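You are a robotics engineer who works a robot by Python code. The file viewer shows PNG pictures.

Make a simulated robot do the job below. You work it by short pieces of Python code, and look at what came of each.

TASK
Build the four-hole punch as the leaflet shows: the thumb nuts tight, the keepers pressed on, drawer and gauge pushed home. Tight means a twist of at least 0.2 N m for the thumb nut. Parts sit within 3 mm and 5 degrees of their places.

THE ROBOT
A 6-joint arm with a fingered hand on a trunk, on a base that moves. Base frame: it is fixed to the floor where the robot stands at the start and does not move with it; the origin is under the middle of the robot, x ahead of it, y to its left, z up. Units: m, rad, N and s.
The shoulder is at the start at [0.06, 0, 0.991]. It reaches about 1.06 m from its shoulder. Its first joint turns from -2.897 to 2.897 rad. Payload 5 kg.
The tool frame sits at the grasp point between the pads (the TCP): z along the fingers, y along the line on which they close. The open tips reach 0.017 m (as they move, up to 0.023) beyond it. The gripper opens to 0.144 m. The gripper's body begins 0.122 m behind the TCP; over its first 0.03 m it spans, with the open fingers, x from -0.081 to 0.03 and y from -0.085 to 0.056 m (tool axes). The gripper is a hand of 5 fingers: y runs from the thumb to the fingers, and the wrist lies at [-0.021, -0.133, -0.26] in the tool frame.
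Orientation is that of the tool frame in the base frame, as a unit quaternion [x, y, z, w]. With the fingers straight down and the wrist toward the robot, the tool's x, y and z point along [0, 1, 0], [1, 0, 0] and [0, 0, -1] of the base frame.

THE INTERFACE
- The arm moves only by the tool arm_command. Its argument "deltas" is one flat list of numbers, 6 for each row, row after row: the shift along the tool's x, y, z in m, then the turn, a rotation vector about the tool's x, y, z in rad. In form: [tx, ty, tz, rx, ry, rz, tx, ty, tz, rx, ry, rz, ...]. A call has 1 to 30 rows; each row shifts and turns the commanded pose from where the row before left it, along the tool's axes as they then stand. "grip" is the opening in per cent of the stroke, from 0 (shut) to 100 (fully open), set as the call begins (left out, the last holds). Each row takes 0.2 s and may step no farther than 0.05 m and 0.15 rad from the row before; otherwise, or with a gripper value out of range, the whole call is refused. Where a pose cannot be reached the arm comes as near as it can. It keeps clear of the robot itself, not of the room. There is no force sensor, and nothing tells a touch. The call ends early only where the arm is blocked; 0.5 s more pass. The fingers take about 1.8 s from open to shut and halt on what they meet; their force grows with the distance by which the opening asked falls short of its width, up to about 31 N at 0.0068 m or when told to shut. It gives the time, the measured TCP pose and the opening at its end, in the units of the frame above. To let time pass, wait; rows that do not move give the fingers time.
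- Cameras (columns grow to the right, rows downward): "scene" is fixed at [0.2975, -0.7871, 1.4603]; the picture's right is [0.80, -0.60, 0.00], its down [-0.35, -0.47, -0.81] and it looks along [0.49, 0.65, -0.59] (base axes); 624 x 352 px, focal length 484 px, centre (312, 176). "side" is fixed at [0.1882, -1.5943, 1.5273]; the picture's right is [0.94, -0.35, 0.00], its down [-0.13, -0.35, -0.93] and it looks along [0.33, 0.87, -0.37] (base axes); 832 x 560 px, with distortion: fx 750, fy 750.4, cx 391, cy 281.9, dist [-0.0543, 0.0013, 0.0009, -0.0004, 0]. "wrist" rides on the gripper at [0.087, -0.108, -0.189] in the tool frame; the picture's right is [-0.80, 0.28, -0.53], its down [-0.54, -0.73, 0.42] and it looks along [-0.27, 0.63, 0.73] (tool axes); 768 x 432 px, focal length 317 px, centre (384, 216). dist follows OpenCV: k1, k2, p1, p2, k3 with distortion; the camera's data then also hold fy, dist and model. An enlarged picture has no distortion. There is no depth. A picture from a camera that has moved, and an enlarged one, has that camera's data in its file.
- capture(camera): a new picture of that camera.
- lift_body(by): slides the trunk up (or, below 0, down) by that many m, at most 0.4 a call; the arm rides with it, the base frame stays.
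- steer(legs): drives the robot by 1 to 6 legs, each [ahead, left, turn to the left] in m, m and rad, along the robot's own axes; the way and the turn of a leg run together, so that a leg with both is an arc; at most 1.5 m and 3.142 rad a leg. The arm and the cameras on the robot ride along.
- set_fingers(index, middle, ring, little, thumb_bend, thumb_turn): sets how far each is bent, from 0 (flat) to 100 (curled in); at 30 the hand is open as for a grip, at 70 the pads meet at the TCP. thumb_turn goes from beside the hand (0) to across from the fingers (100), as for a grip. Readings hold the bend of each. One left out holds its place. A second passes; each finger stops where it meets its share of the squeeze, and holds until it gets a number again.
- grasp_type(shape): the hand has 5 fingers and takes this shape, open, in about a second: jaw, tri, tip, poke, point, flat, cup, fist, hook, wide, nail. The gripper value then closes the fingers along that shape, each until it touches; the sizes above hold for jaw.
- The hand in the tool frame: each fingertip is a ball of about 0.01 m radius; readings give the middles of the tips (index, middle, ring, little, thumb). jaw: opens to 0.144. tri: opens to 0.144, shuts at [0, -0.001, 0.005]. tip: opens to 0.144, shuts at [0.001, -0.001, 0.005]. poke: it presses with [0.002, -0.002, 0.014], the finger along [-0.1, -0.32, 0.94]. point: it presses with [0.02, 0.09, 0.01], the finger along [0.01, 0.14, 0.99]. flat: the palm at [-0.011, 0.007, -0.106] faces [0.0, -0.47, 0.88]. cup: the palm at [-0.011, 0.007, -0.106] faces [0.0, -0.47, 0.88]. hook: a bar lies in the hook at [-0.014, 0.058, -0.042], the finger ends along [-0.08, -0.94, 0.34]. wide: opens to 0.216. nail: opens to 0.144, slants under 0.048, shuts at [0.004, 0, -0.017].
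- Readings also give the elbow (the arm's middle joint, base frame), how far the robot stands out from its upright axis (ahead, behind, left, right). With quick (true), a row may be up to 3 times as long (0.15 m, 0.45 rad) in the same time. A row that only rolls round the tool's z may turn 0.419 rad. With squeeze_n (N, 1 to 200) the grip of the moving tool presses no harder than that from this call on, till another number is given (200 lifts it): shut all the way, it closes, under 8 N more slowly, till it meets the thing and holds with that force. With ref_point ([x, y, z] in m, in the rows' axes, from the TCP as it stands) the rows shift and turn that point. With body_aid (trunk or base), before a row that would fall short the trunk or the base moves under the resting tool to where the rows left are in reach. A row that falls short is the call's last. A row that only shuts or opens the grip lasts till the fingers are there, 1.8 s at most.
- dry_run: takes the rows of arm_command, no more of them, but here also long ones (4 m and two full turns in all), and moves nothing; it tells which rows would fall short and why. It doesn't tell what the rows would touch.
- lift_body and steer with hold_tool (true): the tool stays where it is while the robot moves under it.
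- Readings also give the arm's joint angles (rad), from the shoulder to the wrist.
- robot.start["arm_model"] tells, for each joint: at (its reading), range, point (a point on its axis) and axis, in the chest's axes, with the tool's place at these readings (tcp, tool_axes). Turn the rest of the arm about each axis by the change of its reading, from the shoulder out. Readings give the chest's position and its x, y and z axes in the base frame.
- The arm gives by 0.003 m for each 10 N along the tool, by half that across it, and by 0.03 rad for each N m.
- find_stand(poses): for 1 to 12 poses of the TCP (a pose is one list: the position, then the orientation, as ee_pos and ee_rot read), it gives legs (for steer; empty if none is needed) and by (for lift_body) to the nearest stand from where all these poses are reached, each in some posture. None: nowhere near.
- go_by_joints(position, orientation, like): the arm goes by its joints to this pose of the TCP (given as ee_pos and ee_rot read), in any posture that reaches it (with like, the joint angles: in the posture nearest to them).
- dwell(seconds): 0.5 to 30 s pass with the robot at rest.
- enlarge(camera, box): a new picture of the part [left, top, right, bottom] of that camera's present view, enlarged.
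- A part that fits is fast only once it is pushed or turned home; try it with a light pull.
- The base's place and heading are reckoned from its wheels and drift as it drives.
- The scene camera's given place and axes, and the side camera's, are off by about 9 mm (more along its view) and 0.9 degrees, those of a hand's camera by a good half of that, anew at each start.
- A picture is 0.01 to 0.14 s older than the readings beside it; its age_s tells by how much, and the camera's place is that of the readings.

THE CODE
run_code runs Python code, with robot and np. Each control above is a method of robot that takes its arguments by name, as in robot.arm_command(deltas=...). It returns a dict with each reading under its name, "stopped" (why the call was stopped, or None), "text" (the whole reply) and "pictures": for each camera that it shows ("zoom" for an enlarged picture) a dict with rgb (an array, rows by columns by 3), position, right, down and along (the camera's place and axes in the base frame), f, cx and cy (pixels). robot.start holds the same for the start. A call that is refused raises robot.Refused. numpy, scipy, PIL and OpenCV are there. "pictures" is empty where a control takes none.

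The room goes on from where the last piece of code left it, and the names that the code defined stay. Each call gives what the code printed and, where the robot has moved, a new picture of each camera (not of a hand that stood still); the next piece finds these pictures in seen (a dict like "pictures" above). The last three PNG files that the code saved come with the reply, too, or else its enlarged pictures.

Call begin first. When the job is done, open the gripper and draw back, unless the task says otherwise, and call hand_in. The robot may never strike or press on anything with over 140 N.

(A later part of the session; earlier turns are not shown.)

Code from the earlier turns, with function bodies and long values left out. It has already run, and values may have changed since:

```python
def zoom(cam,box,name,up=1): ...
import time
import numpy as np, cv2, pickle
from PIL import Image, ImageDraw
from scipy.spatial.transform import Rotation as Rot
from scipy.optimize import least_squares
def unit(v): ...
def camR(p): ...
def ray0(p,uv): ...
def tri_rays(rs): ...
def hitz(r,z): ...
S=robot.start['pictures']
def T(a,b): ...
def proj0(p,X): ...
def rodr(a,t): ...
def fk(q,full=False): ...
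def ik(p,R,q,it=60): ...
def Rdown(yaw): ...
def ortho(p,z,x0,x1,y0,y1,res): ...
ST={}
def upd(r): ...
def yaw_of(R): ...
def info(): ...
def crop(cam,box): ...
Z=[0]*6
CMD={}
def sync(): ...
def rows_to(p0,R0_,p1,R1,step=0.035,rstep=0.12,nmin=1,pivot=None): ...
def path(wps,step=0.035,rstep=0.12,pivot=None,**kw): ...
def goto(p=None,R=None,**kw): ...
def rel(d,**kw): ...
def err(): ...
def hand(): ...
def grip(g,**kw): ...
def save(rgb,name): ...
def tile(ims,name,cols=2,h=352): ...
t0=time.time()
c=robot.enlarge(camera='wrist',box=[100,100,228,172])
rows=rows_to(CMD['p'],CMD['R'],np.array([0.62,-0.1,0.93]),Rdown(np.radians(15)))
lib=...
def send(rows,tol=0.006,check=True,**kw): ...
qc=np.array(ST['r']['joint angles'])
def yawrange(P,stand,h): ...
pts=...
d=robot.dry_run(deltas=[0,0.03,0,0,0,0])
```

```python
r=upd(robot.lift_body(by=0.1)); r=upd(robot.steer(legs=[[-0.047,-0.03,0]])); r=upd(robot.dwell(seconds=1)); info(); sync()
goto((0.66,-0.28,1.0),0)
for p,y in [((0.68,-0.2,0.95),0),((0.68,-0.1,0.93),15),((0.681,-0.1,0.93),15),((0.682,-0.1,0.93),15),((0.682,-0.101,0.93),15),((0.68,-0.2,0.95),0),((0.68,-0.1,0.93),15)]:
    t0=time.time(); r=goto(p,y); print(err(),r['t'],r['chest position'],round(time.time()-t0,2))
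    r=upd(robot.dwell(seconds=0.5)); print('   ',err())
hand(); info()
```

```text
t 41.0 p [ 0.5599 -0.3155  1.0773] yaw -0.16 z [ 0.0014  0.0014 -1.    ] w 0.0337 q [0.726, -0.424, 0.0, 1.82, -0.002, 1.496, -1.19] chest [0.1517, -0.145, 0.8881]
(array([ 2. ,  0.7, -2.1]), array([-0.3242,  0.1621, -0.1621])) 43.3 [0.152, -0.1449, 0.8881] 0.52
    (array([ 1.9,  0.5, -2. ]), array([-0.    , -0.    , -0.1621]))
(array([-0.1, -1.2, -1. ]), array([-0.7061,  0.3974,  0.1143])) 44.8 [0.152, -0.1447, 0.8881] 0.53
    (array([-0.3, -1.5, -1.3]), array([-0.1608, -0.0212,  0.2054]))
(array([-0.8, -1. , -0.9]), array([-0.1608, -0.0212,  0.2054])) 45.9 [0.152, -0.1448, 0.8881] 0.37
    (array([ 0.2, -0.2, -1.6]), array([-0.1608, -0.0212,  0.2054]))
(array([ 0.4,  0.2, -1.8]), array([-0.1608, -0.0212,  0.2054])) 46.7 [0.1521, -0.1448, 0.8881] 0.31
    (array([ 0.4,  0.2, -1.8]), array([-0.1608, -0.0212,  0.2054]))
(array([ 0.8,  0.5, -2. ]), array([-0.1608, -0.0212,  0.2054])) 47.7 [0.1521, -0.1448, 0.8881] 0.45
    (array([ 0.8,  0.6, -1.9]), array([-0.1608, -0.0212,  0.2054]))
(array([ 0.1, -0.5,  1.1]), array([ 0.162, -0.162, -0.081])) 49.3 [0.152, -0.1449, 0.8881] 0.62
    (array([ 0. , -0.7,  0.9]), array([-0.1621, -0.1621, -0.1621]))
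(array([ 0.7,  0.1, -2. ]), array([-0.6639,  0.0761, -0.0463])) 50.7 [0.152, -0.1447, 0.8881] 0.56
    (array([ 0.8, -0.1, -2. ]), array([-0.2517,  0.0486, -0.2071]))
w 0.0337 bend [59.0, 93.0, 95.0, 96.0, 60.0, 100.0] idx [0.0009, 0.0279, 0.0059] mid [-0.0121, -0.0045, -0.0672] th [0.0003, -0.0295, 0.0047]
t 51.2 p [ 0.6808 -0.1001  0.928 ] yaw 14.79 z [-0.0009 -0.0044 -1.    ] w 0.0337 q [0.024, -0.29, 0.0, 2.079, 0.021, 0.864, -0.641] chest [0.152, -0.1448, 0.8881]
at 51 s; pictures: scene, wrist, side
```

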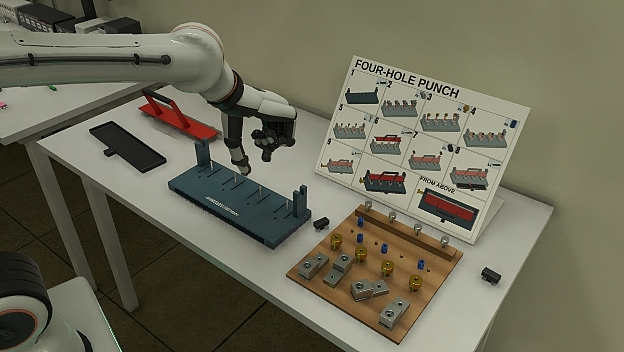

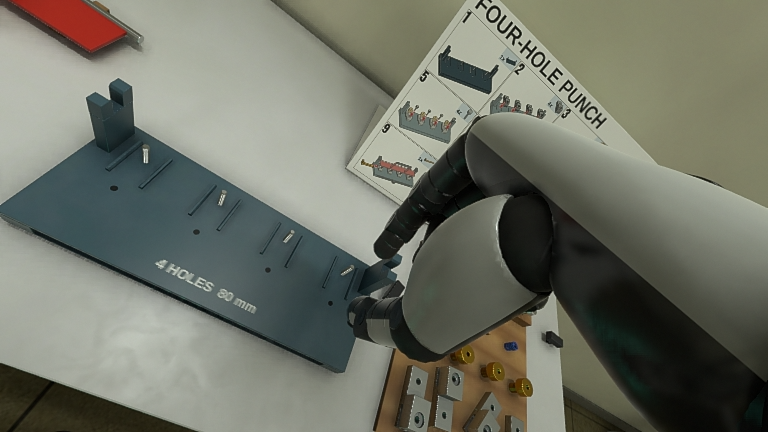

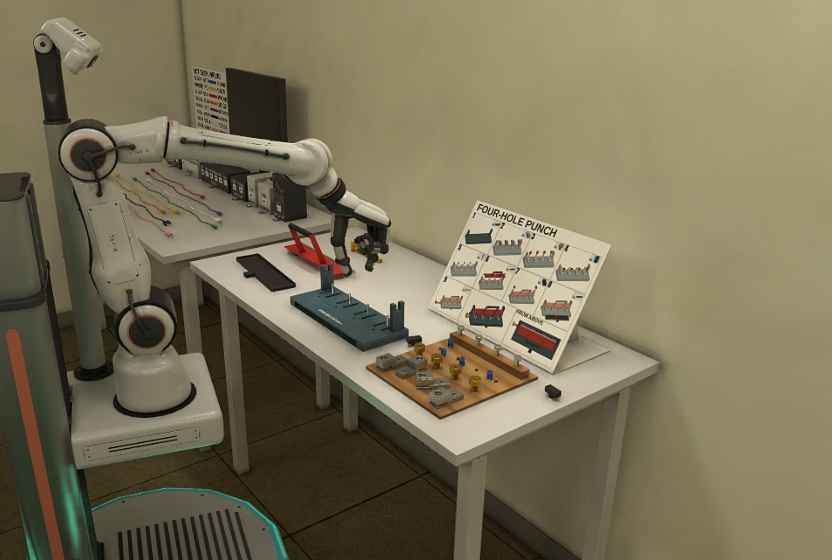

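```python
lib = r'''
SZ={'scene':(624,352),'side':(832,560),'wrist':(768,432)}
def shot(cam,box):
    p=robot.enlarge(camera=cam,box=[int(round(b)) for b in box])['pictures']['zoom']
    v={k:p[k] for k in ('f','cx','cy')}; v['rgb']=np.asarray(p['rgb']).astype(np.uint8); v['cam']=cam
    v['p0']=np.array(p['position'],float); v['R0']=camR(p); v['t']=ST['r']['t']
    v['tcp']=ST['p'].copy(); v['tR']=ST['R'].copy(); v['cmd']=(CMD['p'].copy(),CMD['R'].copy()); v['q']=list(ST['r']['joint angles'])
    return v
def settle(s=0.5):
    return upd(robot.dwell(seconds=s))
'''
open('lib5.py','w').write(lib); exec(lib)
WV=[]
def wrist_set():
    settle()
    bx=[[x,y,x+256,y+144] for y in (0,144,288) for x in (0,256)]+[[512,0,768,144]]
    WV.append([shot('wrist',b) for b in bx])
def tilt(yaw,ax=0,ay=0): return Rdown(np.radians(yaw))@Rot.from_rotvec(np.radians([ax,ay,0])).as_matrix()
t0=time.time()
poses=[((0.68,-0.1,0.93),tilt(15)),((0.70,-0.16,0.92),tilt(-25)),((0.74,-0.17,0.93),tilt(-60)),((0.74,-0.05,0.90),tilt(-75)),((0.70,-0.03,0.89),tilt(-10)),((0.72,-0.02,0.92),tilt(50)),((0.74,-0.08,0.93),tilt(85)),((0.70,-0.25,0.92),tilt(45)),((0.70,-0.30,0.93),tilt(10,8,0)),((0.74,-0.42,0.90),tilt(10)),((0.78,-0.42,0.90),tilt(-30)),((0.72,-0.33,0.95),tilt(-10,-8,8))]
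for p,R in poses:
    goto(p,R); wrist_set(); print(err())
print(time.time()-t0)
tile([w[i]['rgb'] for w in WV[:12] for i in (3,)],'a.png',3,220)
```

```text
(array([ 0.8, -0.1, -2. ]), array([-0.2517,  0.0486, -0.2071]))
(array([0.7, 0.5, 0. ]), array([-0.0616,  0.0966,  0.0918]))
(array([ 0.5, -0.7, -2.3]), array([-0.0297,  0.1107, -0.0929]))
(array([-0.6,  0.7, -1.7]), array([-0.1286,  0.0987, -0.0532]))
(array([-0.5, -2. , -1.4]), array([-0.1614,  0.0141,  0.1834]))
(array([-0.3, -1.9, -1.9]), array([-0.1369,  0.2937,  0.3764]))
(array([-0.6, -0.8, -2. ]), array([-0.1145,  0.005 , -0.2728]))
(array([-0.1, -0.8,  0.4]), array([-0.1497, -0.062 ,  0.0776]))
(array([ 0.3, -0.7, -0.5]), array([-0.1782, -0.1224,  0.0939]))
(array([ 1.6, -1.2, -1.3]), array([-0.1614, -0.0141, -0.0219]))
(array([ 1.4, -0.3, -1.1]), array([ 0.0573, -0.0992, -0.155 ]))
(array([ 0.8, -0.6, -0.6]), array([0.1083, 0.1202, 0.2313]))
68.76690912246704
at 78 s; pictures: scene, wrist, side, a.png
```

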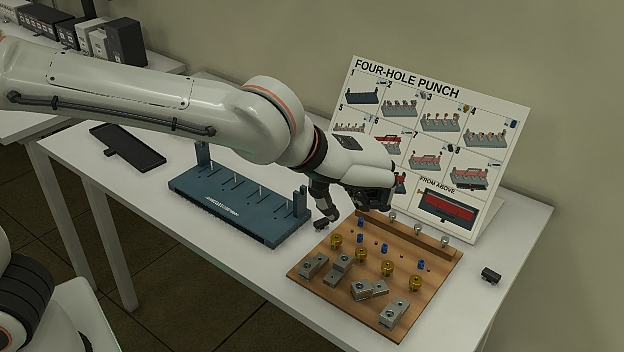

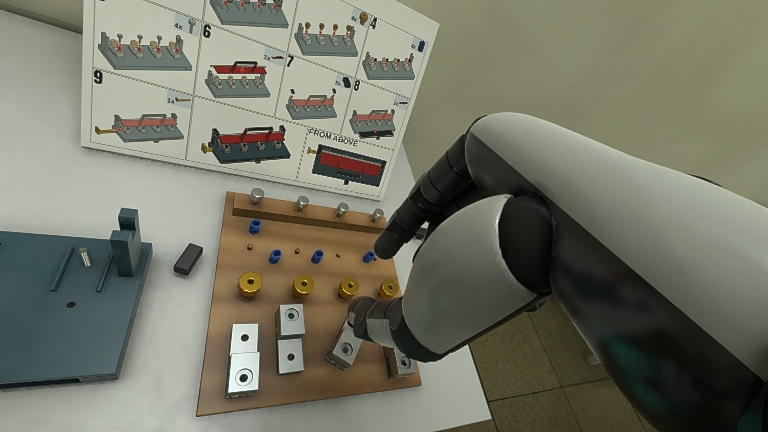

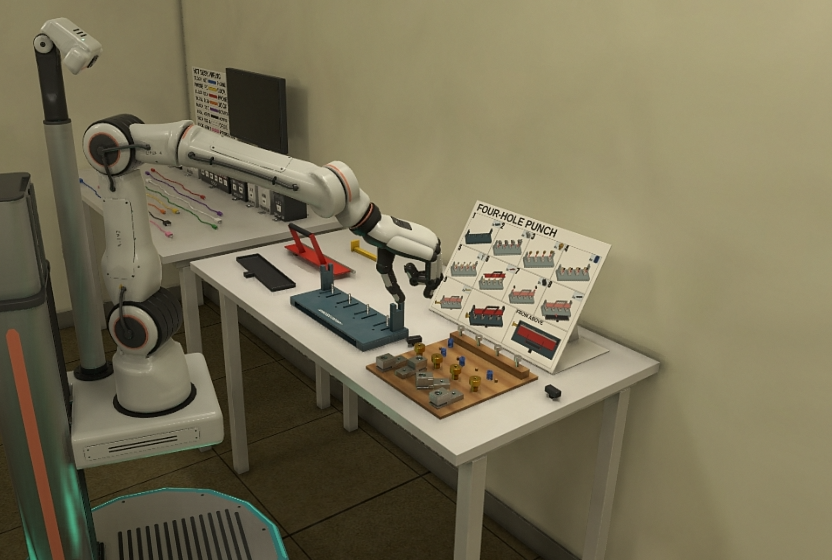

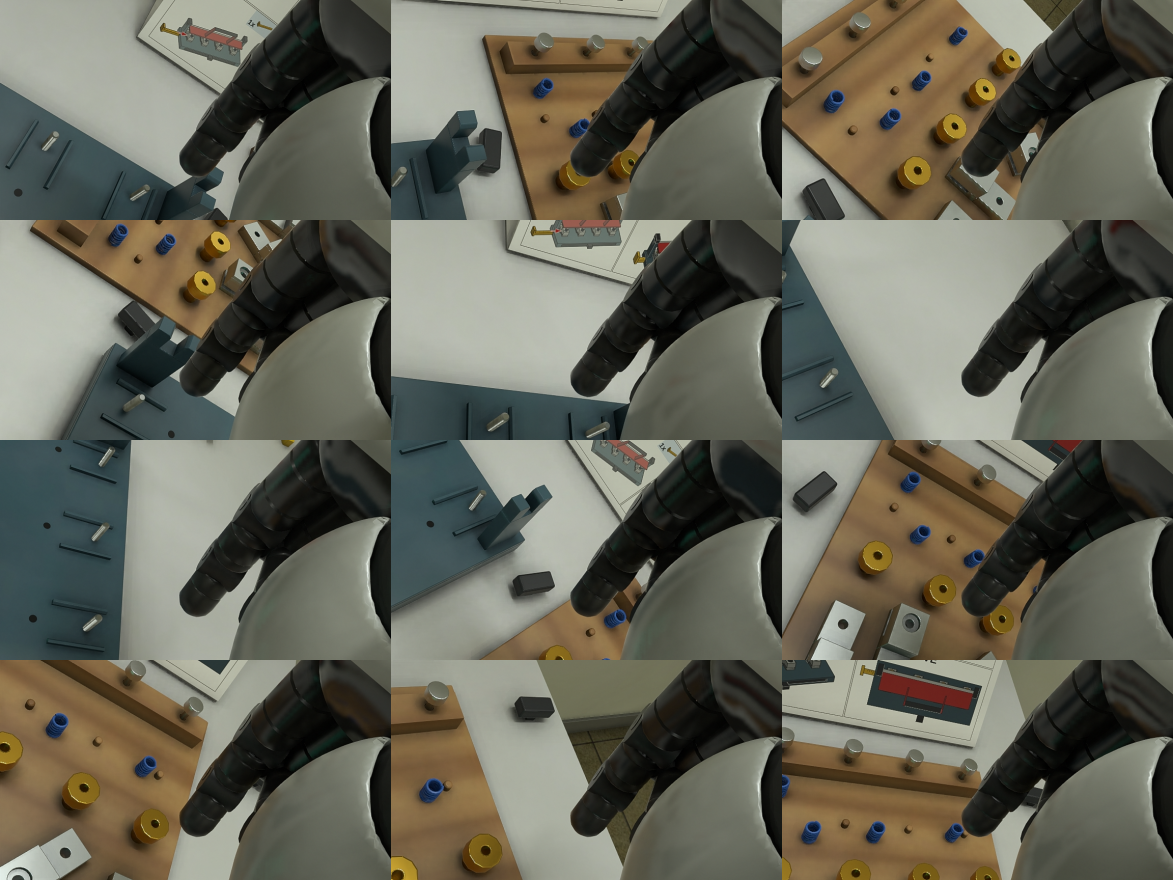

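```python
lib = r'''
def stitch(vs):
    f=vs[0]['f']; cx=max(v['cx'] for v in vs); cy=max(v['cy'] for v in vs)
    offs=[(cx-v['cx'],cy-v['cy']) for v in vs]
    W=int(round(max(o[0]+v['rgb'].shape[1] for o,v in zip(offs,vs)))); H=int(round(max(o[1]+v['rgb'].shape[0] for o,v in zip(offs,vs))))
    im=np.zeros((H,W,3),np.uint8)
    for o,v in zip(offs,vs):
        assert abs(v['f']-f)<0.2
        x,y=int(round(o[0])),int(round(o[1])); h,w=v['rgb'].shape[:2]
        if abs(x-o[0])>0.06 or abs(y-o[1])>0.06:
            M=np.array([[1,0,o[0]-x],[0,1,o[1]-y]]); im[y:y+h,x:x+w]=cv2.warpAffine(v['rgb'],M,(w,h),flags=cv2.INTER_CUBIC,borderMode=cv2.BORDER_REPLICATE)
        else: im[y:y+h,x:x+w]=v['rgb']
    o=dict(vs[0]); o.update(rgb=im,cx=cx,cy=cy); return o
'''
open('lib6.py','w').write(lib); exec(lib)
WM=[stitch(w) for w in WV]
goto((0.70,-0.2,1.05),15); goto((0.66,0.2,1.15),45); settle()
vs=[shot('scene',[x,y,x+156,y+88]) for y in (44,132,220,264) for x in (78,234,390)]
print([(v['f'],v['cx'],v['cy']) for v in vs])
SC=stitch(vs)
vs=[shot('side',[x,y,x+208,y+140]) for y in (170,310) for x in (210,418)]
print([(v['f'],v['cx'],v['cy']) for v in vs])
SD=stitch(vs)
pickle.dump((WM,SC,SD),open('calviews.pkl','wb'))
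save(cv2.resize(SC['rgb'],None,fx=0.7,fy=0.7,interpolation=cv2.INTER_AREA),'a.png'); print(SC['rgb'].shape,SD['rgb'].shape)
save(cv2.resize(SD['rgb'],None,fx=0.7,fy=0.7,interpolation=cv2.INTER_AREA),'b.png')
```

```text
[(1934.2, 936.0, 528.0), (1934.2, 312.0, 528.0), (1934.2, -312.0, 528.0), (1934.2, 936.0, 176.0), (1934.2, 312.0, 176.0), (1934.2, -312.0, 176.0), (1934.2, 936.0, -176.0), (1934.2, 312.0, -176.0), (1934.2, -312.0, -176.0), (1934.2, 936.0, -352.0), (1934.2, 312.0, -352.0), (1934.2, -312.0, -352.0)]
[(2986.9, 724.1, 449.3), (2974.4, -107.1, 449.0), (2985.6, 724.1, -110.6), (2971.9, -107.1, -109.7)]
Traceback (most recent call last):
  File "code16", line 24, in <module>
    SD=stitch(vs)
AssertionError
at 84 s; pictures: scene, wrist, side, 233_zoom.png, 234_zoom.png, 235_zoom.png
```

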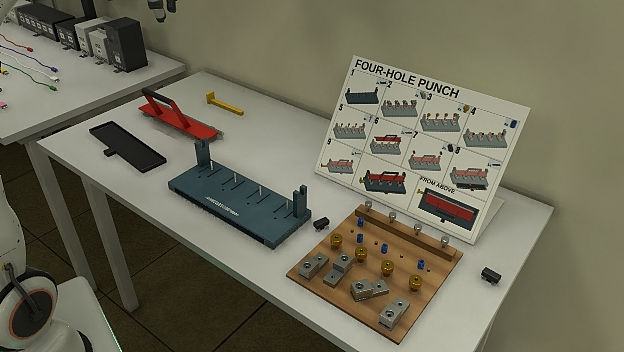

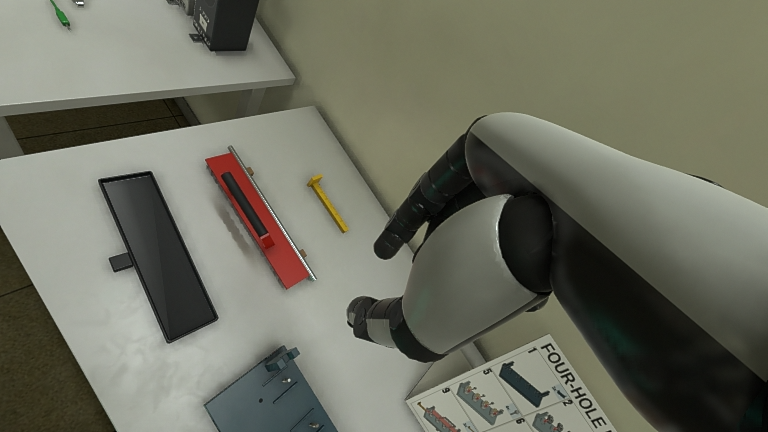

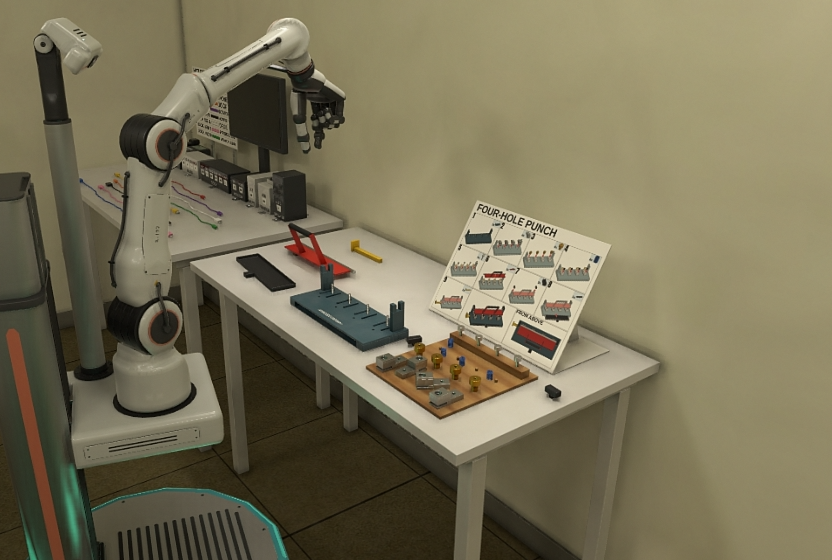

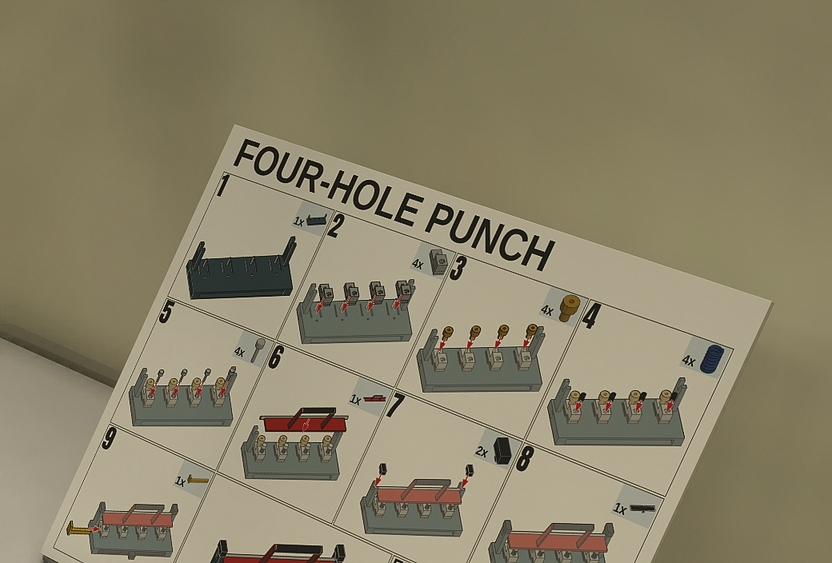

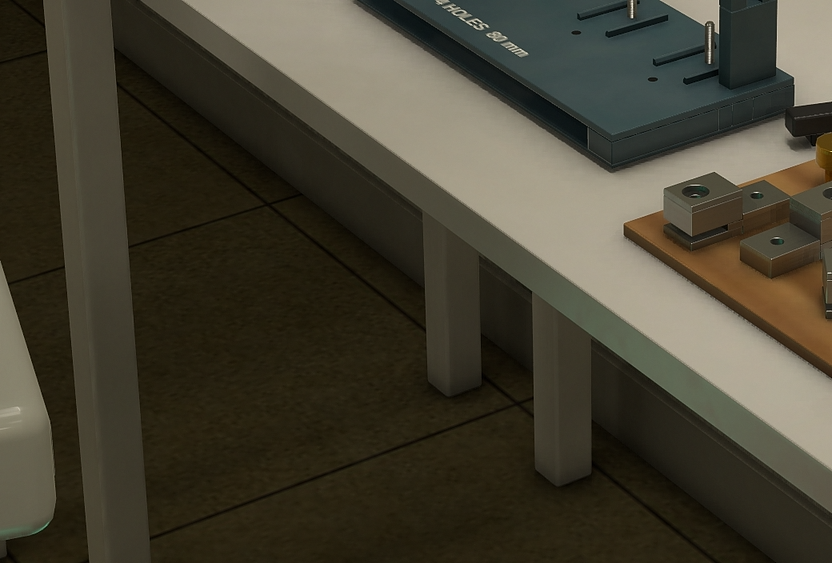

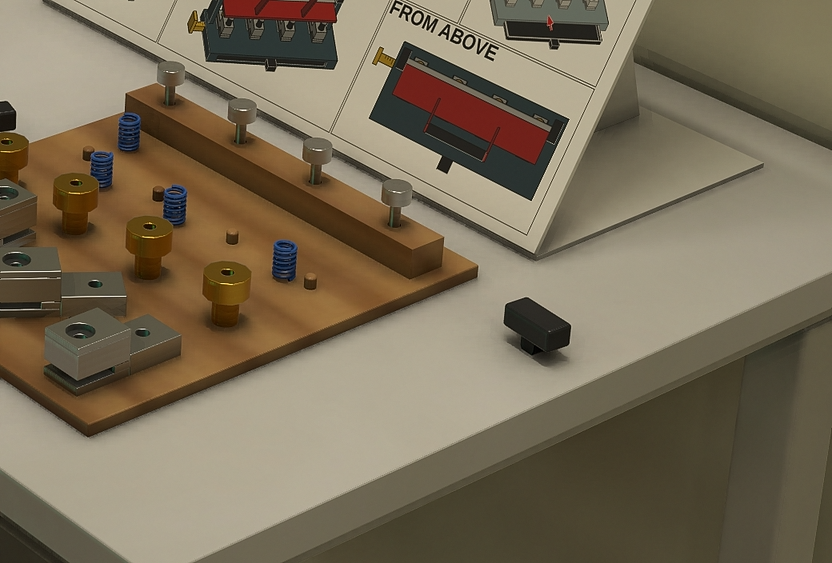

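```python
lib = r'''
def stitch(vs):
    f=vs[0]['f']; cx=max(v['cx']*f/v['f'] for v in vs); cy=max(v['cy']*f/v['f'] for v in vs)
    W=int(np.ceil(max(cx+(v['rgb'].shape[1]-v['cx'])*f/v['f'] for v in vs))); H=int(np.ceil(max(cy+(v['rgb'].shape[0]-v['cy'])*f/v['f'] for v in vs)))
    im=np.zeros((H,W,3),np.uint8)
    for v in vs:
        s=f/v['f']; M=np.array([[s,0,cx-.5-s*(v['cx']-.5)],[0,s,cy-.5-s*(v['cy']-.5)]])
        w=cv2.warpAffine(v['rgb'],M,(W,H),flags=cv2.INTER_CUBIC,borderMode=cv2.BORDER_REPLICATE)
        m=cv2.warpAffine(np.ones(v['rgb'].shape[:2],np.uint8),M,(W,H),flags=cv2.INTER_NEAREST)>0
        im[m]=w[m]
    o=dict(vs[0]); o.update(rgb=im,cx=cx,cy=cy); return o
CAL={'scene':np.zeros(6),'side':np.zeros(6),'wrist':np.zeros(6)}
def rv(x): return Rot.from_rotvec(x).as_matrix()
def pose(v,cal=None,d=None):
    c=CAL[v['cam']] if cal is None else cal
    p=v['p0']+v['R0']@c[:3]; R=v['R0']@rv(c[3:])
    d=v.get('d') if d is None else d
    if d is not None:   # correction of the hand's pose, about the TCP, world axes
        D=rv(d[3:]); p=v['tcp']+D@(p-v['tcp'])+d[:3]; R=D@R
    return p,R
def proj(v,X,pr=None):
    p,R=pose(v) if pr is None else pr
    c=(np.atleast_2d(X)-p)@R
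    return np.c_[c[:,0]/c[:,2]*v['f']+v['cx'],c[:,1]/c[:,2]*v['f']+v['cy']]
def ray(v,uv):
    p,R=pose(v); return p,unit(R@np.array([(uv[0]-v['cx'])/v['f'],(uv[1]-v['cy'])/v['f'],1]))
def rect(v,X,a,b,half,res):
    hx,hy=(half,half) if np.isscalar(half) else half
    nx=int(round(hx/res)); ny=int(round(hy/res)); U,V=np.meshgrid(np.arange(-nx,nx+1)*res,np.arange(-ny,ny+1)*res)
    P=np.asarray(X)+U.reshape(-1,1)*a+V.reshape(-1,1)*b
    uv=(proj(v,P)-.5).astype(np.float32)
    return cv2.remap(v['rgb'],uv[:,0].reshape(U.shape),uv[:,1].reshape(U.shape),cv2.INTER_CUBIC)
def gray(im): return cv2.cvtColor(im,cv2.COLOR_RGB2GRAY).astype(np.float32)
def ncc(img,t):
    m=cv2.matchTemplate(img,t,cv2.TM_CCOEFF_NORMED); m=np.nan_to_num(m); _,s,_,(x,y)=cv2.minMaxLoc(m)
    if x in(0,m.shape[1]-1) or y in (0,m.shape[0]-1): return 0,0,0
    fx=(m[y,x-1]-m[y,x+1])/(2*(m[y,x-1]-2*s+m[y,x+1])-1e-9); fy=(m[y-1,x]-m[y+1,x])/(2*(m[y-1,x]-2*s+m[y+1,x])-1e-9)
    return s,x+fx-(m.shape[1]-1)/2,y+fy-(m.shape[0]-1)/2
def inview(v,X,m=10):
    p,R=pose(v)
    if (np.asarray(X)-p)@R[:,2]<0.05: return False
    u=proj(v,X)[0]; return m<u[0]<v['rgb'].shape[1]-m and m<u[1]<v['rgb'].shape[0]-m
def match(v,L,search):
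    if not inview(v,L['X']): return None
    im=cv2.GaussianBlur(gray(rect(v,L['X'],L['a'],L['b'],L['half']+search,L['res'])),(0,0),1.0)
    if im.std()<2: return None
    s,dx,dy=ncc(im,L['T'])
    if s<L.get('thr',0.75): return None
    return proj(v,L['X']+L['a']*dx*L['res']+L['b']*dy*L['res'])[0],s
def disc(r,half,res):
    n=int(round(half/res)); U,V=np.meshgrid(np.arange(-n,n+1)*res,np.arange(-n,n+1)*res)
    return cv2.GaussianBlur(np.clip((np.hypot(U,V)-r)/res+.5,0,1).astype(np.float32),(0,0),1.0)
EX,EY,EZ=np.eye(3)
'''
open('lib6.py','w').write(lib); exec(lib)
SD=stitch(vs)
pickle.dump((WM,SC,SD),open('calviews.pkl','wb'))
cs=[tri_rays([ray0(S['scene'],a),ray0(S['side'],b)])[0] for a,b in [((354,55),(476,201)),((531,108),(611,245)),((474,244),(553,374)),((314,171),(428,309))]]
cs=np.array(cs); print(cs)
la=unit(cs[1]-cs[0]+cs[2]-cs[3]); lb=cs[3]-cs[0]+cs[2]-cs[1]; lb=unit(lb-la*(lb@la)); lc=cs.mean(0)
LM=[]
for u in np.linspace(-0.16,0.16,7):
    for w in np.linspace(-0.12,0.11,5):
        X=lc+u*la+w*lb; T_=cv2.GaussianBlur(gray(rect(SC,X,la,lb,0.022,0.0005)),(0,0),1.0)
        if T_.std()>15: LM.append(dict(X=X,a=la,b=lb,half=0.022,res=0.0005,T=T_,kind='leaf',thr=0.7))
h1=np.array([0.6404,0.1156,0.781]);h4=np.array([0.7031,-0.1177,0.7812])
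for i in range(4): LM.append(dict(X=h1+(h4-h1)*i/3,a=EX,b=-EY,half=0.007,res=0.00025,T=disc(0.003,0.007,0.00025),kind='hole',thr=0.9))
VS=[SC,SD]+WM
obs=[]
for j,v in enumerate(VS):
    n=[0,0]
    for i,L in enumerate(LM):
        m=match(v,L,0.022)
        if m is not None: obs.append((j,i,m[0])); n[L['kind']=='hole']+=1
    print(j,n)
save(rect(SC,np.array([0.75,-0.33,0.79]),-EY,-EX,(0.14,0.1),0.00025),'a.png')
```

```text
[[ 1.0262  0.0195  1.0206]
 [ 1.143  -0.3729  1.0146]
 [ 1.0054 -0.4065  0.7541]
 [ 0.8926 -0.002   0.7563]]
0 [34, 4]
1 [34, 4]
2 [9, 4]
3 [20, 2]
4 [15, 0]
5 [12, 2]
6 [13, 3]
7 [0, 3]
8 [2, 4]
9 [8, 4]
10 [17, 2]
11 [14, 0]
12 [7, 0]
13 [25, 1]
at 84 s; pictures: a.png
```

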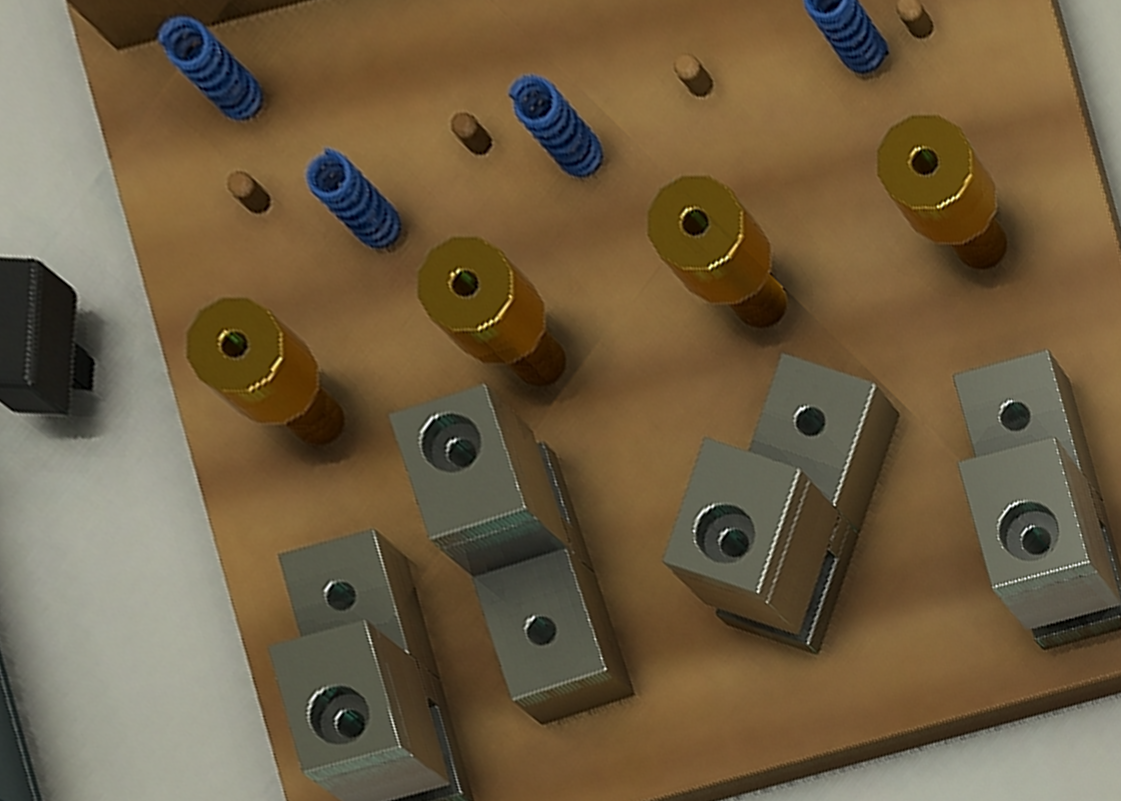

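```python
def frompx(px,py,z):
    X=np.array([0.75-(py-400)*0.00025,-0.33-(px-560)*0.00025,0.79]); return hitz((SC['p0'],unit(X-SC['p0'])),z)
for px,py in [(234,344),(464,282),(694,221),(924,160)]:
    LM.append(dict(X=frompx(px,py,0.792),a=EX,b=-EY,half=0.006,res=0.00025,T=disc(0.003,0.006,0.00025),kind='nut',thr=0.75))
for px,py in [(340,595),(540,629),(809,420),(1014,414)]:
    LM.append(dict(X=frompx(px,py,0.776),a=EX,b=-EY,half=0.007,res=0.00025,T=disc(0.0037,0.007,0.00025),kind='head',thr=0.8))
from scipy.sparse import lil_matrix
def bundle(obs,sp=0.0006,sr=0.002):
    nv=len(VS)-2; nl=len(LM)
    x0=np.r_[CAL['scene'],CAL['side'],CAL['wrist'],np.concatenate([v.get('d',np.zeros(6)) for v in VS[2:]]),np.concatenate([L['X'] for L in LM])]
    Xi=np.array([L['X'] for L in LM])
    byv=[[ (i,u) for jj,i,u in obs if jj==j] for j in range(len(VS))]
    def res(x):
        out=[];X=x[18+6*nv:].reshape(-1,3)
        for j,v in enumerate(VS):
            if not byv[j]: continue
            c=x[6*min(j,2):6*min(j,2)+6]; d=x[18+6*(j-2):24+6*(j-2)] if j>=2 else None
            ii=[i for i,u in byv[j]]; uu=np.array([u for i,u in byv[j]])
            w=np.array([{'leaf':0.4,'hole':0.25,'nut':1.0,'head':1.0}[LM[i]['kind']] for i in ii])[:,None]
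            out.append(((proj(v,X[ii],pose(v,c,d))-uu)/w).ravel())
        o=np.concatenate(out); o=np.sign(o)*np.sqrt(2*4*np.log1p(o*o/8)+1e-18)
        d=x[18:18+6*nv].reshape(-1,6)/np.array([sp]*3+[sr]*3)
        pr=np.r_[x[0:3]/0.01,x[3:6]/0.012,x[6:9]/0.01,x[9:12]/0.012,x[12:15]/0.005,x[15:18]/0.008]
        hs=[i for i,L in enumerate(LM) if L['kind']=='hole']
        k=[(np.linalg.norm(X[hs[3]]-X[hs[0]])-0.24)/0.0001,(X[hs[3],2]-X[hs[0],2])/0.0001]
        return np.r_[o,d.ravel(),pr,(X-Xi).ravel()/0.05,k]
    s=least_squares(res,x0,x_scale=0.001,max_nfev=40); x=s.x
    CAL['scene'],CAL['side'],CAL['wrist']=x[0:6],x[6:12],x[12:18]
    for j,v in enumerate(VS[2:]): v['d']=x[18+6*j:24+6*j]
    for L,X in zip(LM,x[18+6*nv:].reshape(-1,3)): L['X']=X
    for kind in('leaf','hole','nut','head'):
        e=np.array([np.linalg.norm(proj(VS[j],LM[i]['X'])[0]-u) for j,i,u in obs if LM[i]['kind']==kind])
        if len(e): print(kind,len(e),'med %.2f 90%% %.2f max %.2f'%(np.median(e),np.percentile(e,90),e.max()))
def getobs(search):
    return [(j,i,m[0]) for j,v in enumerate(VS) for i,L in enumerate(LM) for m in [match(v,L,search)] if m is not None]
t0=time.time()
bundle(getobs(0.016))
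for it in range(2):
    P=np.array([L['X'] for L in LM if L['kind']=='leaf']); lc=P.mean(0); n=np.linalg.svd(P-lc)[2][2]
    la=unit(la-n*(la@n)); lb=unit(lb-n*(lb@n)); lb=unit(lb-la*(lb@la))
    for L in LM:
        if L['kind']=='leaf':
            L['X']=L['X']-n*((L['X']-lc)@n); L['a']=la; L['b']=lb; L['T']=cv2.GaussianBlur(gray(rect(SC,L['X'],la,lb,0.022,0.0005)),(0,0),1.0); L['thr']=0.85
    OBS=getobs(0.004); bundle(OBS)
print(time.time()-t0,CAL); 
for v in WM: print(v['d'][:3]*1000,np.degrees(v['d'][3:]))
for L in LM:
    if L['kind']!='leaf': print(L['kind'],L['X'])
print(la,lb,lc)
```

```text
leaf 196 med 0.20 90% 0.56 max 60.36
hole 34 med 0.06 90% 0.12 max 0.17
nut 22 med 0.15 90% 0.30 max 24.32
head 20 med 0.20 90% 0.35 max 44.73
leaf 207 med 0.06 90% 0.15 max 0.56
hole 35 med 0.05 90% 0.08 max 0.11
nut 32 med 0.17 90% 0.31 max 0.75
head 30 med 0.20 90% 0.35 max 0.99
leaf 207 med 0.05 90% 0.13 max 0.42
hole 35 med 0.04 90% 0.08 max 0.11
nut 32 med 0.17 90% 0.33 max 0.78
head 30 med 0.17 90% 0.33 max 1.02
12.169818878173828 {'scene': array([-0.0053, -0.0059, -0.0052, -0.0056,  0.0082, -0.0125]), 'side': array([-0.0035,  0.0023, -0.0057, -0.0006,  0.0047, -0.0083]), 'wrist': array([ 0.002 ,  0.0048, -0.003 , -0.0063,  0.0027,  0.0021])}
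[ 0.7145 -0.1478  0.0003] [-0.0446 -0.0072  0.0084]
[-0.0662  0.1054 -0.6973] [ 0.0267 -0.0307  0.0109]
[ 0.075  -0.9203 -0.3948] [-0.0207  0.0338  0.0415]
[0.2553 1.4942 0.1894] [-0.0311 -0.032  -0.1258]
[-0.1464 -0.0348  0.465 ] [-0.005   0.0272 -0.0715]
[-0.5124 -0.8327  0.1845] [-0.0817  0.0498  0.0083]
[-0.6628  0.2261  0.8707] [0.0154 0.0167 0.0312]
[ 0.2226  0.3943 -0.2789] [-0.024   0.0678 -0.0089]
[0.0801 0.1334 0.0181] [ 0.0955 -0.0551  0.0372]
[ 0.2776  0.4366 -0.1422] [-0.0134  0.0171 -0.0191]
[-0.67    0.0236  0.06  ] [-0.0176  0.0122  0.0083]
[ 0.4691 -0.8713 -0.3027] [-0.0674 -0.0629  0.0382]
hole [0.6448 0.1164 0.774 ]
hole [0.6665 0.0394 0.774 ]
hole [ 0.6881 -0.0376  0.774 ]
hole [ 0.7097 -0.1146  0.774 ]
nut [ 0.7708 -0.2477  0.7857]
nut [ 0.787  -0.3054  0.7857]
nut [ 0.8032 -0.3633  0.7857]
nut [ 0.8193 -0.4211  0.7857]
head [ 0.717  -0.2628  0.7693]
head [ 0.7082 -0.3143  0.7695]
head [ 0.7635 -0.3833  0.7695]
head [ 0.7654 -0.4362  0.7695]
[ 0.2673 -0.9636 -0.0043] [-0.4829 -0.1301 -0.866 ] [ 1.0252 -0.1827  0.8869]
at 84 s; pictures: none, as the robot has not moved
```

```python
pickle.dump((CAL,LM,[v['d'] for v in WM]),open('cal.pkl','wb'))
lib = r'''
from scipy.ndimage import map_coordinates
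def Rz(a): return rv([0,0,a])
class Model:
    # edges: (A,B,normals or None); circles: (centre,r,axis,side); cyls: (A,B,r); boxes: occluders (lo,hi)
    def __init__(s): s.e=[];s.c=[];s.y=[];s.b=[];s.oc=[]
    def box(s,lo,hi,skip=(),occ=True):
        lo=np.array(lo,float);hi=np.array(hi,float)
        if occ: s.b.append((lo,hi))
        for ax in range(3):
            a,b=[k for k in range(3) if k!=ax]
            for sa in(0,1):
                for sb in(0,1):
                    tag=''.join(sorted(['xyz'[a].upper() if sa else 'xyz'[a],'xyz'[b].upper() if sb else 'xyz'[b]],key=str.lower))
                    if tag in skip or any(len(k)==1 and k in tag for k in skip): continue
                    A=lo.copy();A[a]=(lo,hi)[sa][a];A[b]=(lo,hi)[sb][b];B=A.copy();B[ax]=hi[ax]
                    s.e.append((A,B,[np.eye(3)[a]*(2*sa-1),np.eye(3)[b]*(2*sb-1)]))
        return s
    def line(s,A,B,n=None): s.e.append((np.array(A,float),np.array(B,float),n)); return s
    def circle(s,c,r,n=(0,0,1),side=False): s.c.append((np.array(c,float),r,np.array(n,float),side)); return s
    def cyl(s,A,B,r,caps=(1,1),occ=True):
        A=np.array(A,float);B=np.array(B,float);n=unit(B-A); s.y.append((A,B,r))
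        if occ: s.oc.append((A,B,r))
        if caps[0]: s.c.append((A,r,-n,True))
        if caps[1]: s.c.append((B,r,n,True))
        return s
    def samples(s,C,ns=None,ds=0.0015):
        # C: camera in model frame; returns points, tangents, visible, counts
        P=[];T=[];V=[];cnt=[];k=0
        def num(L):
            nonlocal k
            n=ns[k] if ns is not None else int(np.clip(L/ds,3,40)); k+=1; cnt.append(n); return n
        for A,B,N in s.e:
            n=num(np.linalg.norm(B-A)); t=(np.arange(n)+1)/(n+1); p=A+t[:,None]*(B-A)
            P.append(p);T.append(np.tile(unit(B-A),(n,1)))
            V.append(np.ones(n,bool) if N is None else np.any([((C-p)@m)/np.linalg.norm(C-p,axis=1)>0.03 for m in N],0))
        for c,r,ax,side in s.c:
            n=num(max(2*np.pi*r,24*ds)); a=unit(np.cross(ax,[0.3,0.5,0.81])); b=np.cross(ax,a); th=np.arange(n)*2*np.pi/n
            rad=np.cos(th)[:,None]*a+np.sin(th)[:,None]*b; p=c+r*rad
            P.append(p);T.append(np.cross(ax,rad)); vis=(C-p)@ax>0
            if side: vis|=((C-p)*rad).sum(1)>0
            V.append(vis)
        for A,B,r in s.y:
            ax=unit(B-A); w=C-A; w=w-ax*(w@ax); D=np.linalg.norm(w); w=w/D; u=np.cross(ax,w); ca=r/D
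            for sg in(-1,1):
                n=num(np.linalg.norm(B-A)*1.5); t=(np.arange(n)+1)/(n+1)
                P.append(A+t[:,None]*(B-A)+r*(ca*w+sg*np.sqrt(1-ca*ca)*u));T.append(np.tile(ax,(n,1)));V.append(np.ones(n,bool))
        P=np.vstack(P);T=np.vstack(T);V=np.concatenate(V)
        if ns is None: V&=~s.hidden(P,C)
        return P,T,V,cnt
    def hidden(s,P,C,e=0.0003):
        h=np.zeros(len(P),bool); d=C-P; d=np.where(np.abs(d)<1e-9,1e-9,d)
        for lo,hi in s.b:
            t1=(lo+e-P)/d;t2=(hi-e-P)/d; tn=np.minimum(t1,t2).max(1); tf=np.maximum(t1,t2).min(1); h|=(tf>tn)&(tf>0)&(tn<1)
        for A,B,r in s.oc:
            ax=unit(B-A);L=np.linalg.norm(B-A);q=P-A; qa=q@ax; da=d@ax; da=np.where(np.abs(da)<1e-9,1e-9,da); qp=q-qa[:,None]*ax; dp=d-da[:,None]*ax
            a=(dp*dp).sum(1);b=(qp*dp).sum(1);c=(qp*qp).sum(1)-(r-e)**2;D=b*b-a*c;ok=D>0;sq=np.sqrt(np.maximum(D,0))
            t1=(e-qa)/da;t2=(L-e-qa)/da
            tn=np.maximum((-b-sq)/a,np.minimum(t1,t2));tf=np.minimum((-b+sq)/a,np.maximum(t1,t2)); h|=ok&(tf>tn)&(tf>0)&(tn<1)
        return h
def fimg(v):
    if 'fl' not in v: v['fl']=cv2.GaussianBlur(np.sqrt(v['rgb'].astype(np.float32)+8)*16,(0,0),0.9)
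    return v['fl']
def edgesearch(v,uv,nr,rng):
    im=fimg(v); n=int(np.ceil(rng*2))+2; s=np.arange(-n,n+1)*0.5; tg=np.c_[-nr[:,1],nr[:,0]]; pr=0
    for o in(-1.5,0,1.5):
        q=(uv[:,None,:]+s[None,:,None]*nr[:,None,:]+o*tg[:,None,:]-.5).astype(np.float32)
        pr=pr+cv2.remap(im,q[...,0],q[...,1],cv2.INTER_LINEAR,borderMode=cv2.BORDER_REPLICATE)/3
    g=np.linalg.norm(pr[:,2:]-pr[:,:-2],axis=2); s=s[1:-1]
    pk=np.zeros_like(g,bool); pk[:,1:-1]=(g[:,1:-1]>=g[:,:-2])&(g[:,1:-1]>g[:,2:])
    sc=np.where(pk,np.minimum(g,25)*np.exp(-0.5*(s/(rng*0.7))**2)+g*0.02,0); k=np.clip(sc.argmax(1),1,len(s)-2); i=np.arange(len(uv))
    a,b,c=g[i,k-1],g[i,k],g[i,k+1]; off=s[k]+0.5*np.clip((a-c)/(2*(a-2*b+c)-1e-9),-1,1)
    return off,np.where(sc.max(1)>0,b,0)
def fingermask(v,Pw):
    # points hidden by the fingers, from capsules stored with the view
    h=np.zeros(len(Pw),bool); C=pose(v)[0]
    for c,r in v.get('balls',[]):
        d=C-Pw; d/=np.linalg.norm(d,axis=1)[:,None]; t=((c-Pw)*d).sum(1)
        h|=(t>-0.002)&(np.linalg.norm(c-Pw-t[:,None]*d,axis=1)<r)
    return h
def fit(fn,x0,sig,views,rngs=(0.002,0.001,0.0006,0.0004,0.0004),occl=None,gmin=4,verbose=True):
    # fn(x)->(model,p,R); sig: prior sigmas (0 = fixed)
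    x0=np.array(x0,float);x=x0.copy();sig=np.array(sig,float);fr=sig>0
    for rg in rngs:
        M,p,R=fn(x);D=[]
        for v in views:
            pr=pose(v);C=pr[0];P,T,V,cnt=M.samples((C-p)@R);Pw=P@R.T+p
            if ((Pw-C)@pr[1][:,2]).min()<0.02: continue
            uv=proj(v,Pw,pr);t=proj(v,Pw+T@R.T*1e-4,pr)-uv;tl=np.linalg.norm(t,axis=1)+1e-12;t/=tl[:,None];nr=np.c_[-t[:,1],t[:,0]]
            H,W=v['rgb'].shape[:2];V=V&(uv[:,0]>4)&(uv[:,1]>4)&(uv[:,0]<W-4)&(uv[:,1]<H-4)&~fingermask(v,Pw)
            if 'mask' in v: V&=~v['mask'][np.clip(uv[:,1].astype(int),0,H-1),np.clip(uv[:,0].astype(int),0,W-1)]
            for Mo,po,Ro in (occl or []): V&=~Mo.hidden((Pw-po)@Ro,(C-po)@Ro)
            if V.sum()<3: continue
            sc=v['f']/((p-C)@pr[1][:,2]); off,g=edgesearch(v,uv[V],nr[V],max(rg*sc,2.0)); ok=g>gmin; idx=np.where(V)[0][ok]
            if len(idx): D.append((v,pr,cnt,idx,uv[idx]+off[ok,None]*nr[idx],nr[idx],max(rg*sc*0.3,0.5),sc,V.sum()))
        def res(z,raw=False):
            xx=x0.copy();xx[fr]+=z*sig[fr];M,p,R=fn(xx);o=[]
            for v,pr,cnt,idx,tg,nr,s_,sc,nv in D:
                P=M.samples((pr[0]-p)@R,cnt)[0][idx];e=((proj(v,P@R.T+p,pr)-tg)*nr).sum(1)
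                o.append(e/sc*1000 if raw else np.sign(e)*np.sqrt(np.log1p((e/s_)**2))*0.7)
            return o if raw else np.concatenate(o+[z])
        s=least_squares(res,(x-x0)[fr]/sig[fr],max_nfev=8,diff_step=None,method='trf'); x=x0.copy();x[fr]+=s.x*sig[fr]
    if verbose: print(' fit',[(d[0]['cam'],'%d/%d'%((np.abs(e)<0.25).sum(),d[8]),round(float(np.median(np.abs(e))),2)) for d,e in zip(D,res(s.x,True))])
    return x
def show(v,X,half,items=(),pts=(),size=420,col=((0,255,0),(255,0,255),(0,255,255),(255,255,0))):
    pr=pose(v);c=proj(v,X)[0];h=half*v['f']/((np.asarray(X)-pr[0])@pr[1][:,2]);s=size/(2*h)
    M=np.array([[s,0,size/2-.5-s*(c[0]-.5)],[0,s,size/2-.5-s*(c[1]-.5)]])
    im=cv2.warpAffine(v['rgb'],M,(size,size),flags=cv2.INTER_CUBIC)
    im=(255*(im/255.)**0.8).astype(np.uint8)
    for k,(Mo,p,R) in enumerate(items):
        P,T,V,_=Mo.samples((pr[0]-p)@R); u=(proj(v,P[V]@R.T+p)-c)*s+size/2-.5
        for a in u: cv2.circle(im,(int(a[0]*16),int(a[1]*16)),12,col[k%4],-1,cv2.LINE_AA,4)
    for q in pts:
        a=(proj(v,q)[0]-c)*s+size/2-.5; cv2.drawMarker(im,(int(round(a[0])),int(round(a[1]))),(255,0,0),cv2.MARKER_CROSS,9,1)
    return im
HD=dict(W=0.024,Lb=0.013,Ls=0.016,Lf=0.049,Hl=0.010,Hh=0.024,cb=0.038,rc=0.0075,rh=0.0037)
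def headM(W,Lb,Ls,Lf,Hl,Hh,cb,rc,rh):
    M=Model().box((-Ls,-W/2,0),(Lb,W/2,Hl),skip=('x',)).box((-Lf,-W/2,0),(-Ls,W/2,Hh),skip=('Xz',))
    return M.circle((0,0,Hl),rh).circle((-cb,0,Hh),rc)
'''
open('lib7.py','w').write(lib); exec(lib)
HP=[]
for L,yw in zip([L for L in LM if L['kind']=='head'],[13,196,-22,12]):
    HP.append(np.r_[L['X'][:2],0.7595,np.radians(yw)])
fnh=lambda x:(headM(*x[4:]),x[:3],Rz(x[3]))
ims=[]
for k in range(4):
    vv=[SC,SD,WM[11],WM[9],WM[8]] if k>1 else [SC,SD,WM[11],WM[8],WM[2]]
    x=fit(fnh,np.r_[HP[k],list(HD.values())],[.002,.002,.002,.1]+[.002]*7+[.0005]*2,vv,rngs=(0.003,0.002,0.0015,0.001,0.0006,0.0004))
    print(x[:3],np.degrees(x[3]),x[4:]*1000); HP[k]=x[:4]
    c=x[:3]+Rz(x[3])@[-0.018,0,0.01]
    ims+=[show(v,c,0.04,[fnh(x)]) for v in (SC,WM[11])]
tile(ims,'a.png',4,380)
```

```text
fit [('scene', '199/296', 0.12), ('side', '135/292', 0.2), ('wrist', '193/301', 0.15), ('wrist', '201/301', 0.13), ('wrist', '121/303', 0.15)]
[ 0.7168 -0.2627  0.7577] 15.532670786648481 [25.5083 14.7474 18.8895 47.5967 11.9854 26.8268 40.636   7.3544  3.7866]
 fit [('scene', '251/304', 0.11), ('side', '185/304', 0.21), ('wrist', '224/304', 0.15), ('wrist', '244/305', 0.08), ('wrist', '171/301', 0.08)]
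[ 0.7083 -0.3143  0.7579] 198.46809100179763 [25.5749 14.8204 19.2476 47.8732 11.7299 26.6845 40.9062  7.5213  3.7367]
 fit [('scene', '242/296', 0.07), ('side', '176/299', 0.2), ('wrist', '156/295', 0.14), ('wrist', '178/234', 0.15), ('wrist', '90/296', 0.16)]
[ 0.7635 -0.3833  0.7622] -18.229953500542656 [25.6282 14.748  19.1139 52.7064  7.3265 22.3396 40.8751  7.3603  3.7171]
 fit [('scene', '235/296', 0.07), ('side', '163/292', 0.19), ('wrist', '80/301', 0.14), ('wrist', '227/300', 0.07), ('wrist', '13/301', 0.4)]
[ 0.7654 -0.4362  0.758 ] 15.562581183273428 [25.5707 14.7385 19.2842 48.712  11.6345 26.6054 41.0637  7.5092  3.7109]
at 84 s; pictures: a.png
```

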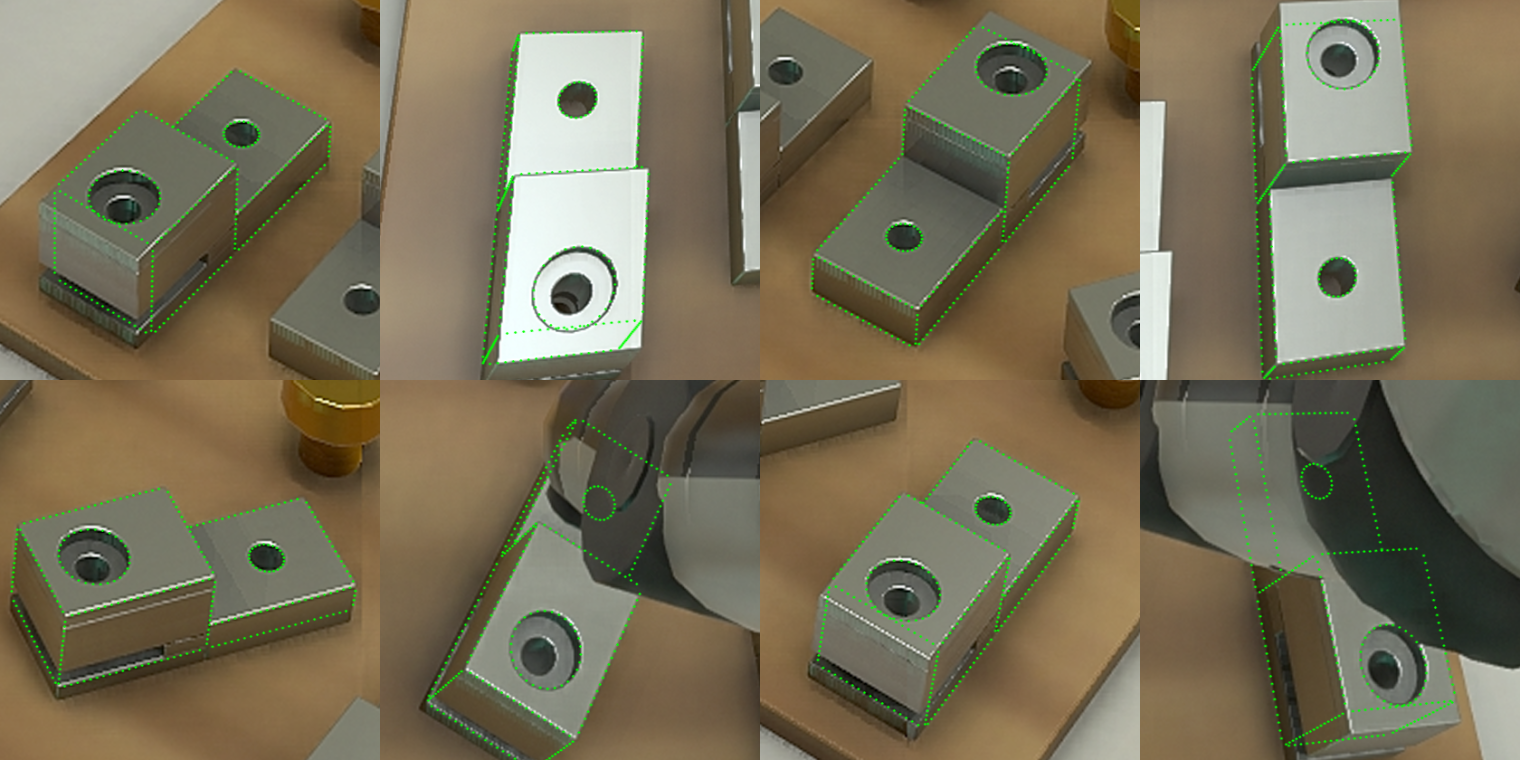

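```python
HD=dict(W=0.0256,Lb=0.0148,Ls=0.0191,Lf=0.0528,Hl=0.0119,Hh=0.0269,cb=0.041,rc=0.0075,rh=0.0037)
HM=headM(**HD)
hs=np.array([L['X'] for L in LM if L['kind']=='hole'])
Bp=hs.mean(0); d=hs[0]-hs[3]; Bpsi=np.arctan2(-d[0],d[1]); BR=Rz(Bpsi); print(Bp,np.degrees(Bpsi))
def toB(X): return (np.asarray(X)-Bp)@BR
def fromB(x): return Bp+np.asarray(x,float)@BR.T
# pick the right post's corners in the two zoomed pictures taken at the start
def asview(p,cam): return dict(f=p['f'],cx=p['cx'],cy=p['cy'],rgb=np.asarray(p['rgb']).astype(np.uint8),cam=cam,p0=np.array(p['position']),R0=camR(p))
va=shot('scene',[185,135,335,255]); vb=shot('side',[280,255,440,365])
def T(a,b): 
    X,e=tri_rays([ray(va,np.array(a)/2),ray(vb,np.array(b)/1.5)]); return toB(X)*1000,np.array(e)*1000
for n,a,b in [('post foot front right',(838,489),(875,591)),('post foot front left',(820,478),(854,579)),('post foot back right',(896,447),(962,567)),('post top front right',(838,345),(875,380)),('post top back right',(900,303),(967,360)),('slot floor',(838,386),(875,444)),
  ('stud4 top',(784,380),(834,462)),('rail3R front',(607,402),(637,491)),('rail3R back',(685,349),(754,458)),('rail3L front',(549,372),(584,457)),('cornerb',(700,675),(647,744)),('slot top',(648,610),(598,662)),('slot bot',(648,641),(600,708))]:
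    print(n,*T(a,b))
save(np.zeros((8,8,3)),'a.png')
```

```text
[0.6773 0.0009 0.774 ] 15.686651854496375
post foot front right [  30.0384 -154.8794   -1.1165] [0.619 0.619]
post foot front left [  28.5229 -147.0351    0.557 ] [0.0736 0.0736]
post foot back right [  61.4028 -157.3172   -0.7036] [0.3768 0.3768]
post top front right [  27.2206 -157.4935   69.8234] [0.6034 0.6034]
post top back right [  61.0079 -158.6414   68.4231] [0.267 0.267]
slot floor [  29.9366 -154.7943   47.6331] [0.1852 0.1852]
stud4 top [  40.1632 -120.5766   26.4156] [0.0901 0.0901]
rail3R front [ 12.7773 -54.6344  -0.6479] [0.2021 0.2021]
rail3R back [ 55.4458 -57.1058   0.1542] [0.207 0.207]
rail3L front [ 12.0339 -25.4805   0.1792] [0.2088 0.2088]
cornerb [ -58.9158 -163.7485  -22.1129] [0.1401 0.1401]
slot top [ -59.765  -140.487    -4.3191] [0.3767 0.3767]
slot bot [ -58.9005 -139.28    -20.442 ] [0.1003 0.1003]
at 84 s; pictures: a.png
```

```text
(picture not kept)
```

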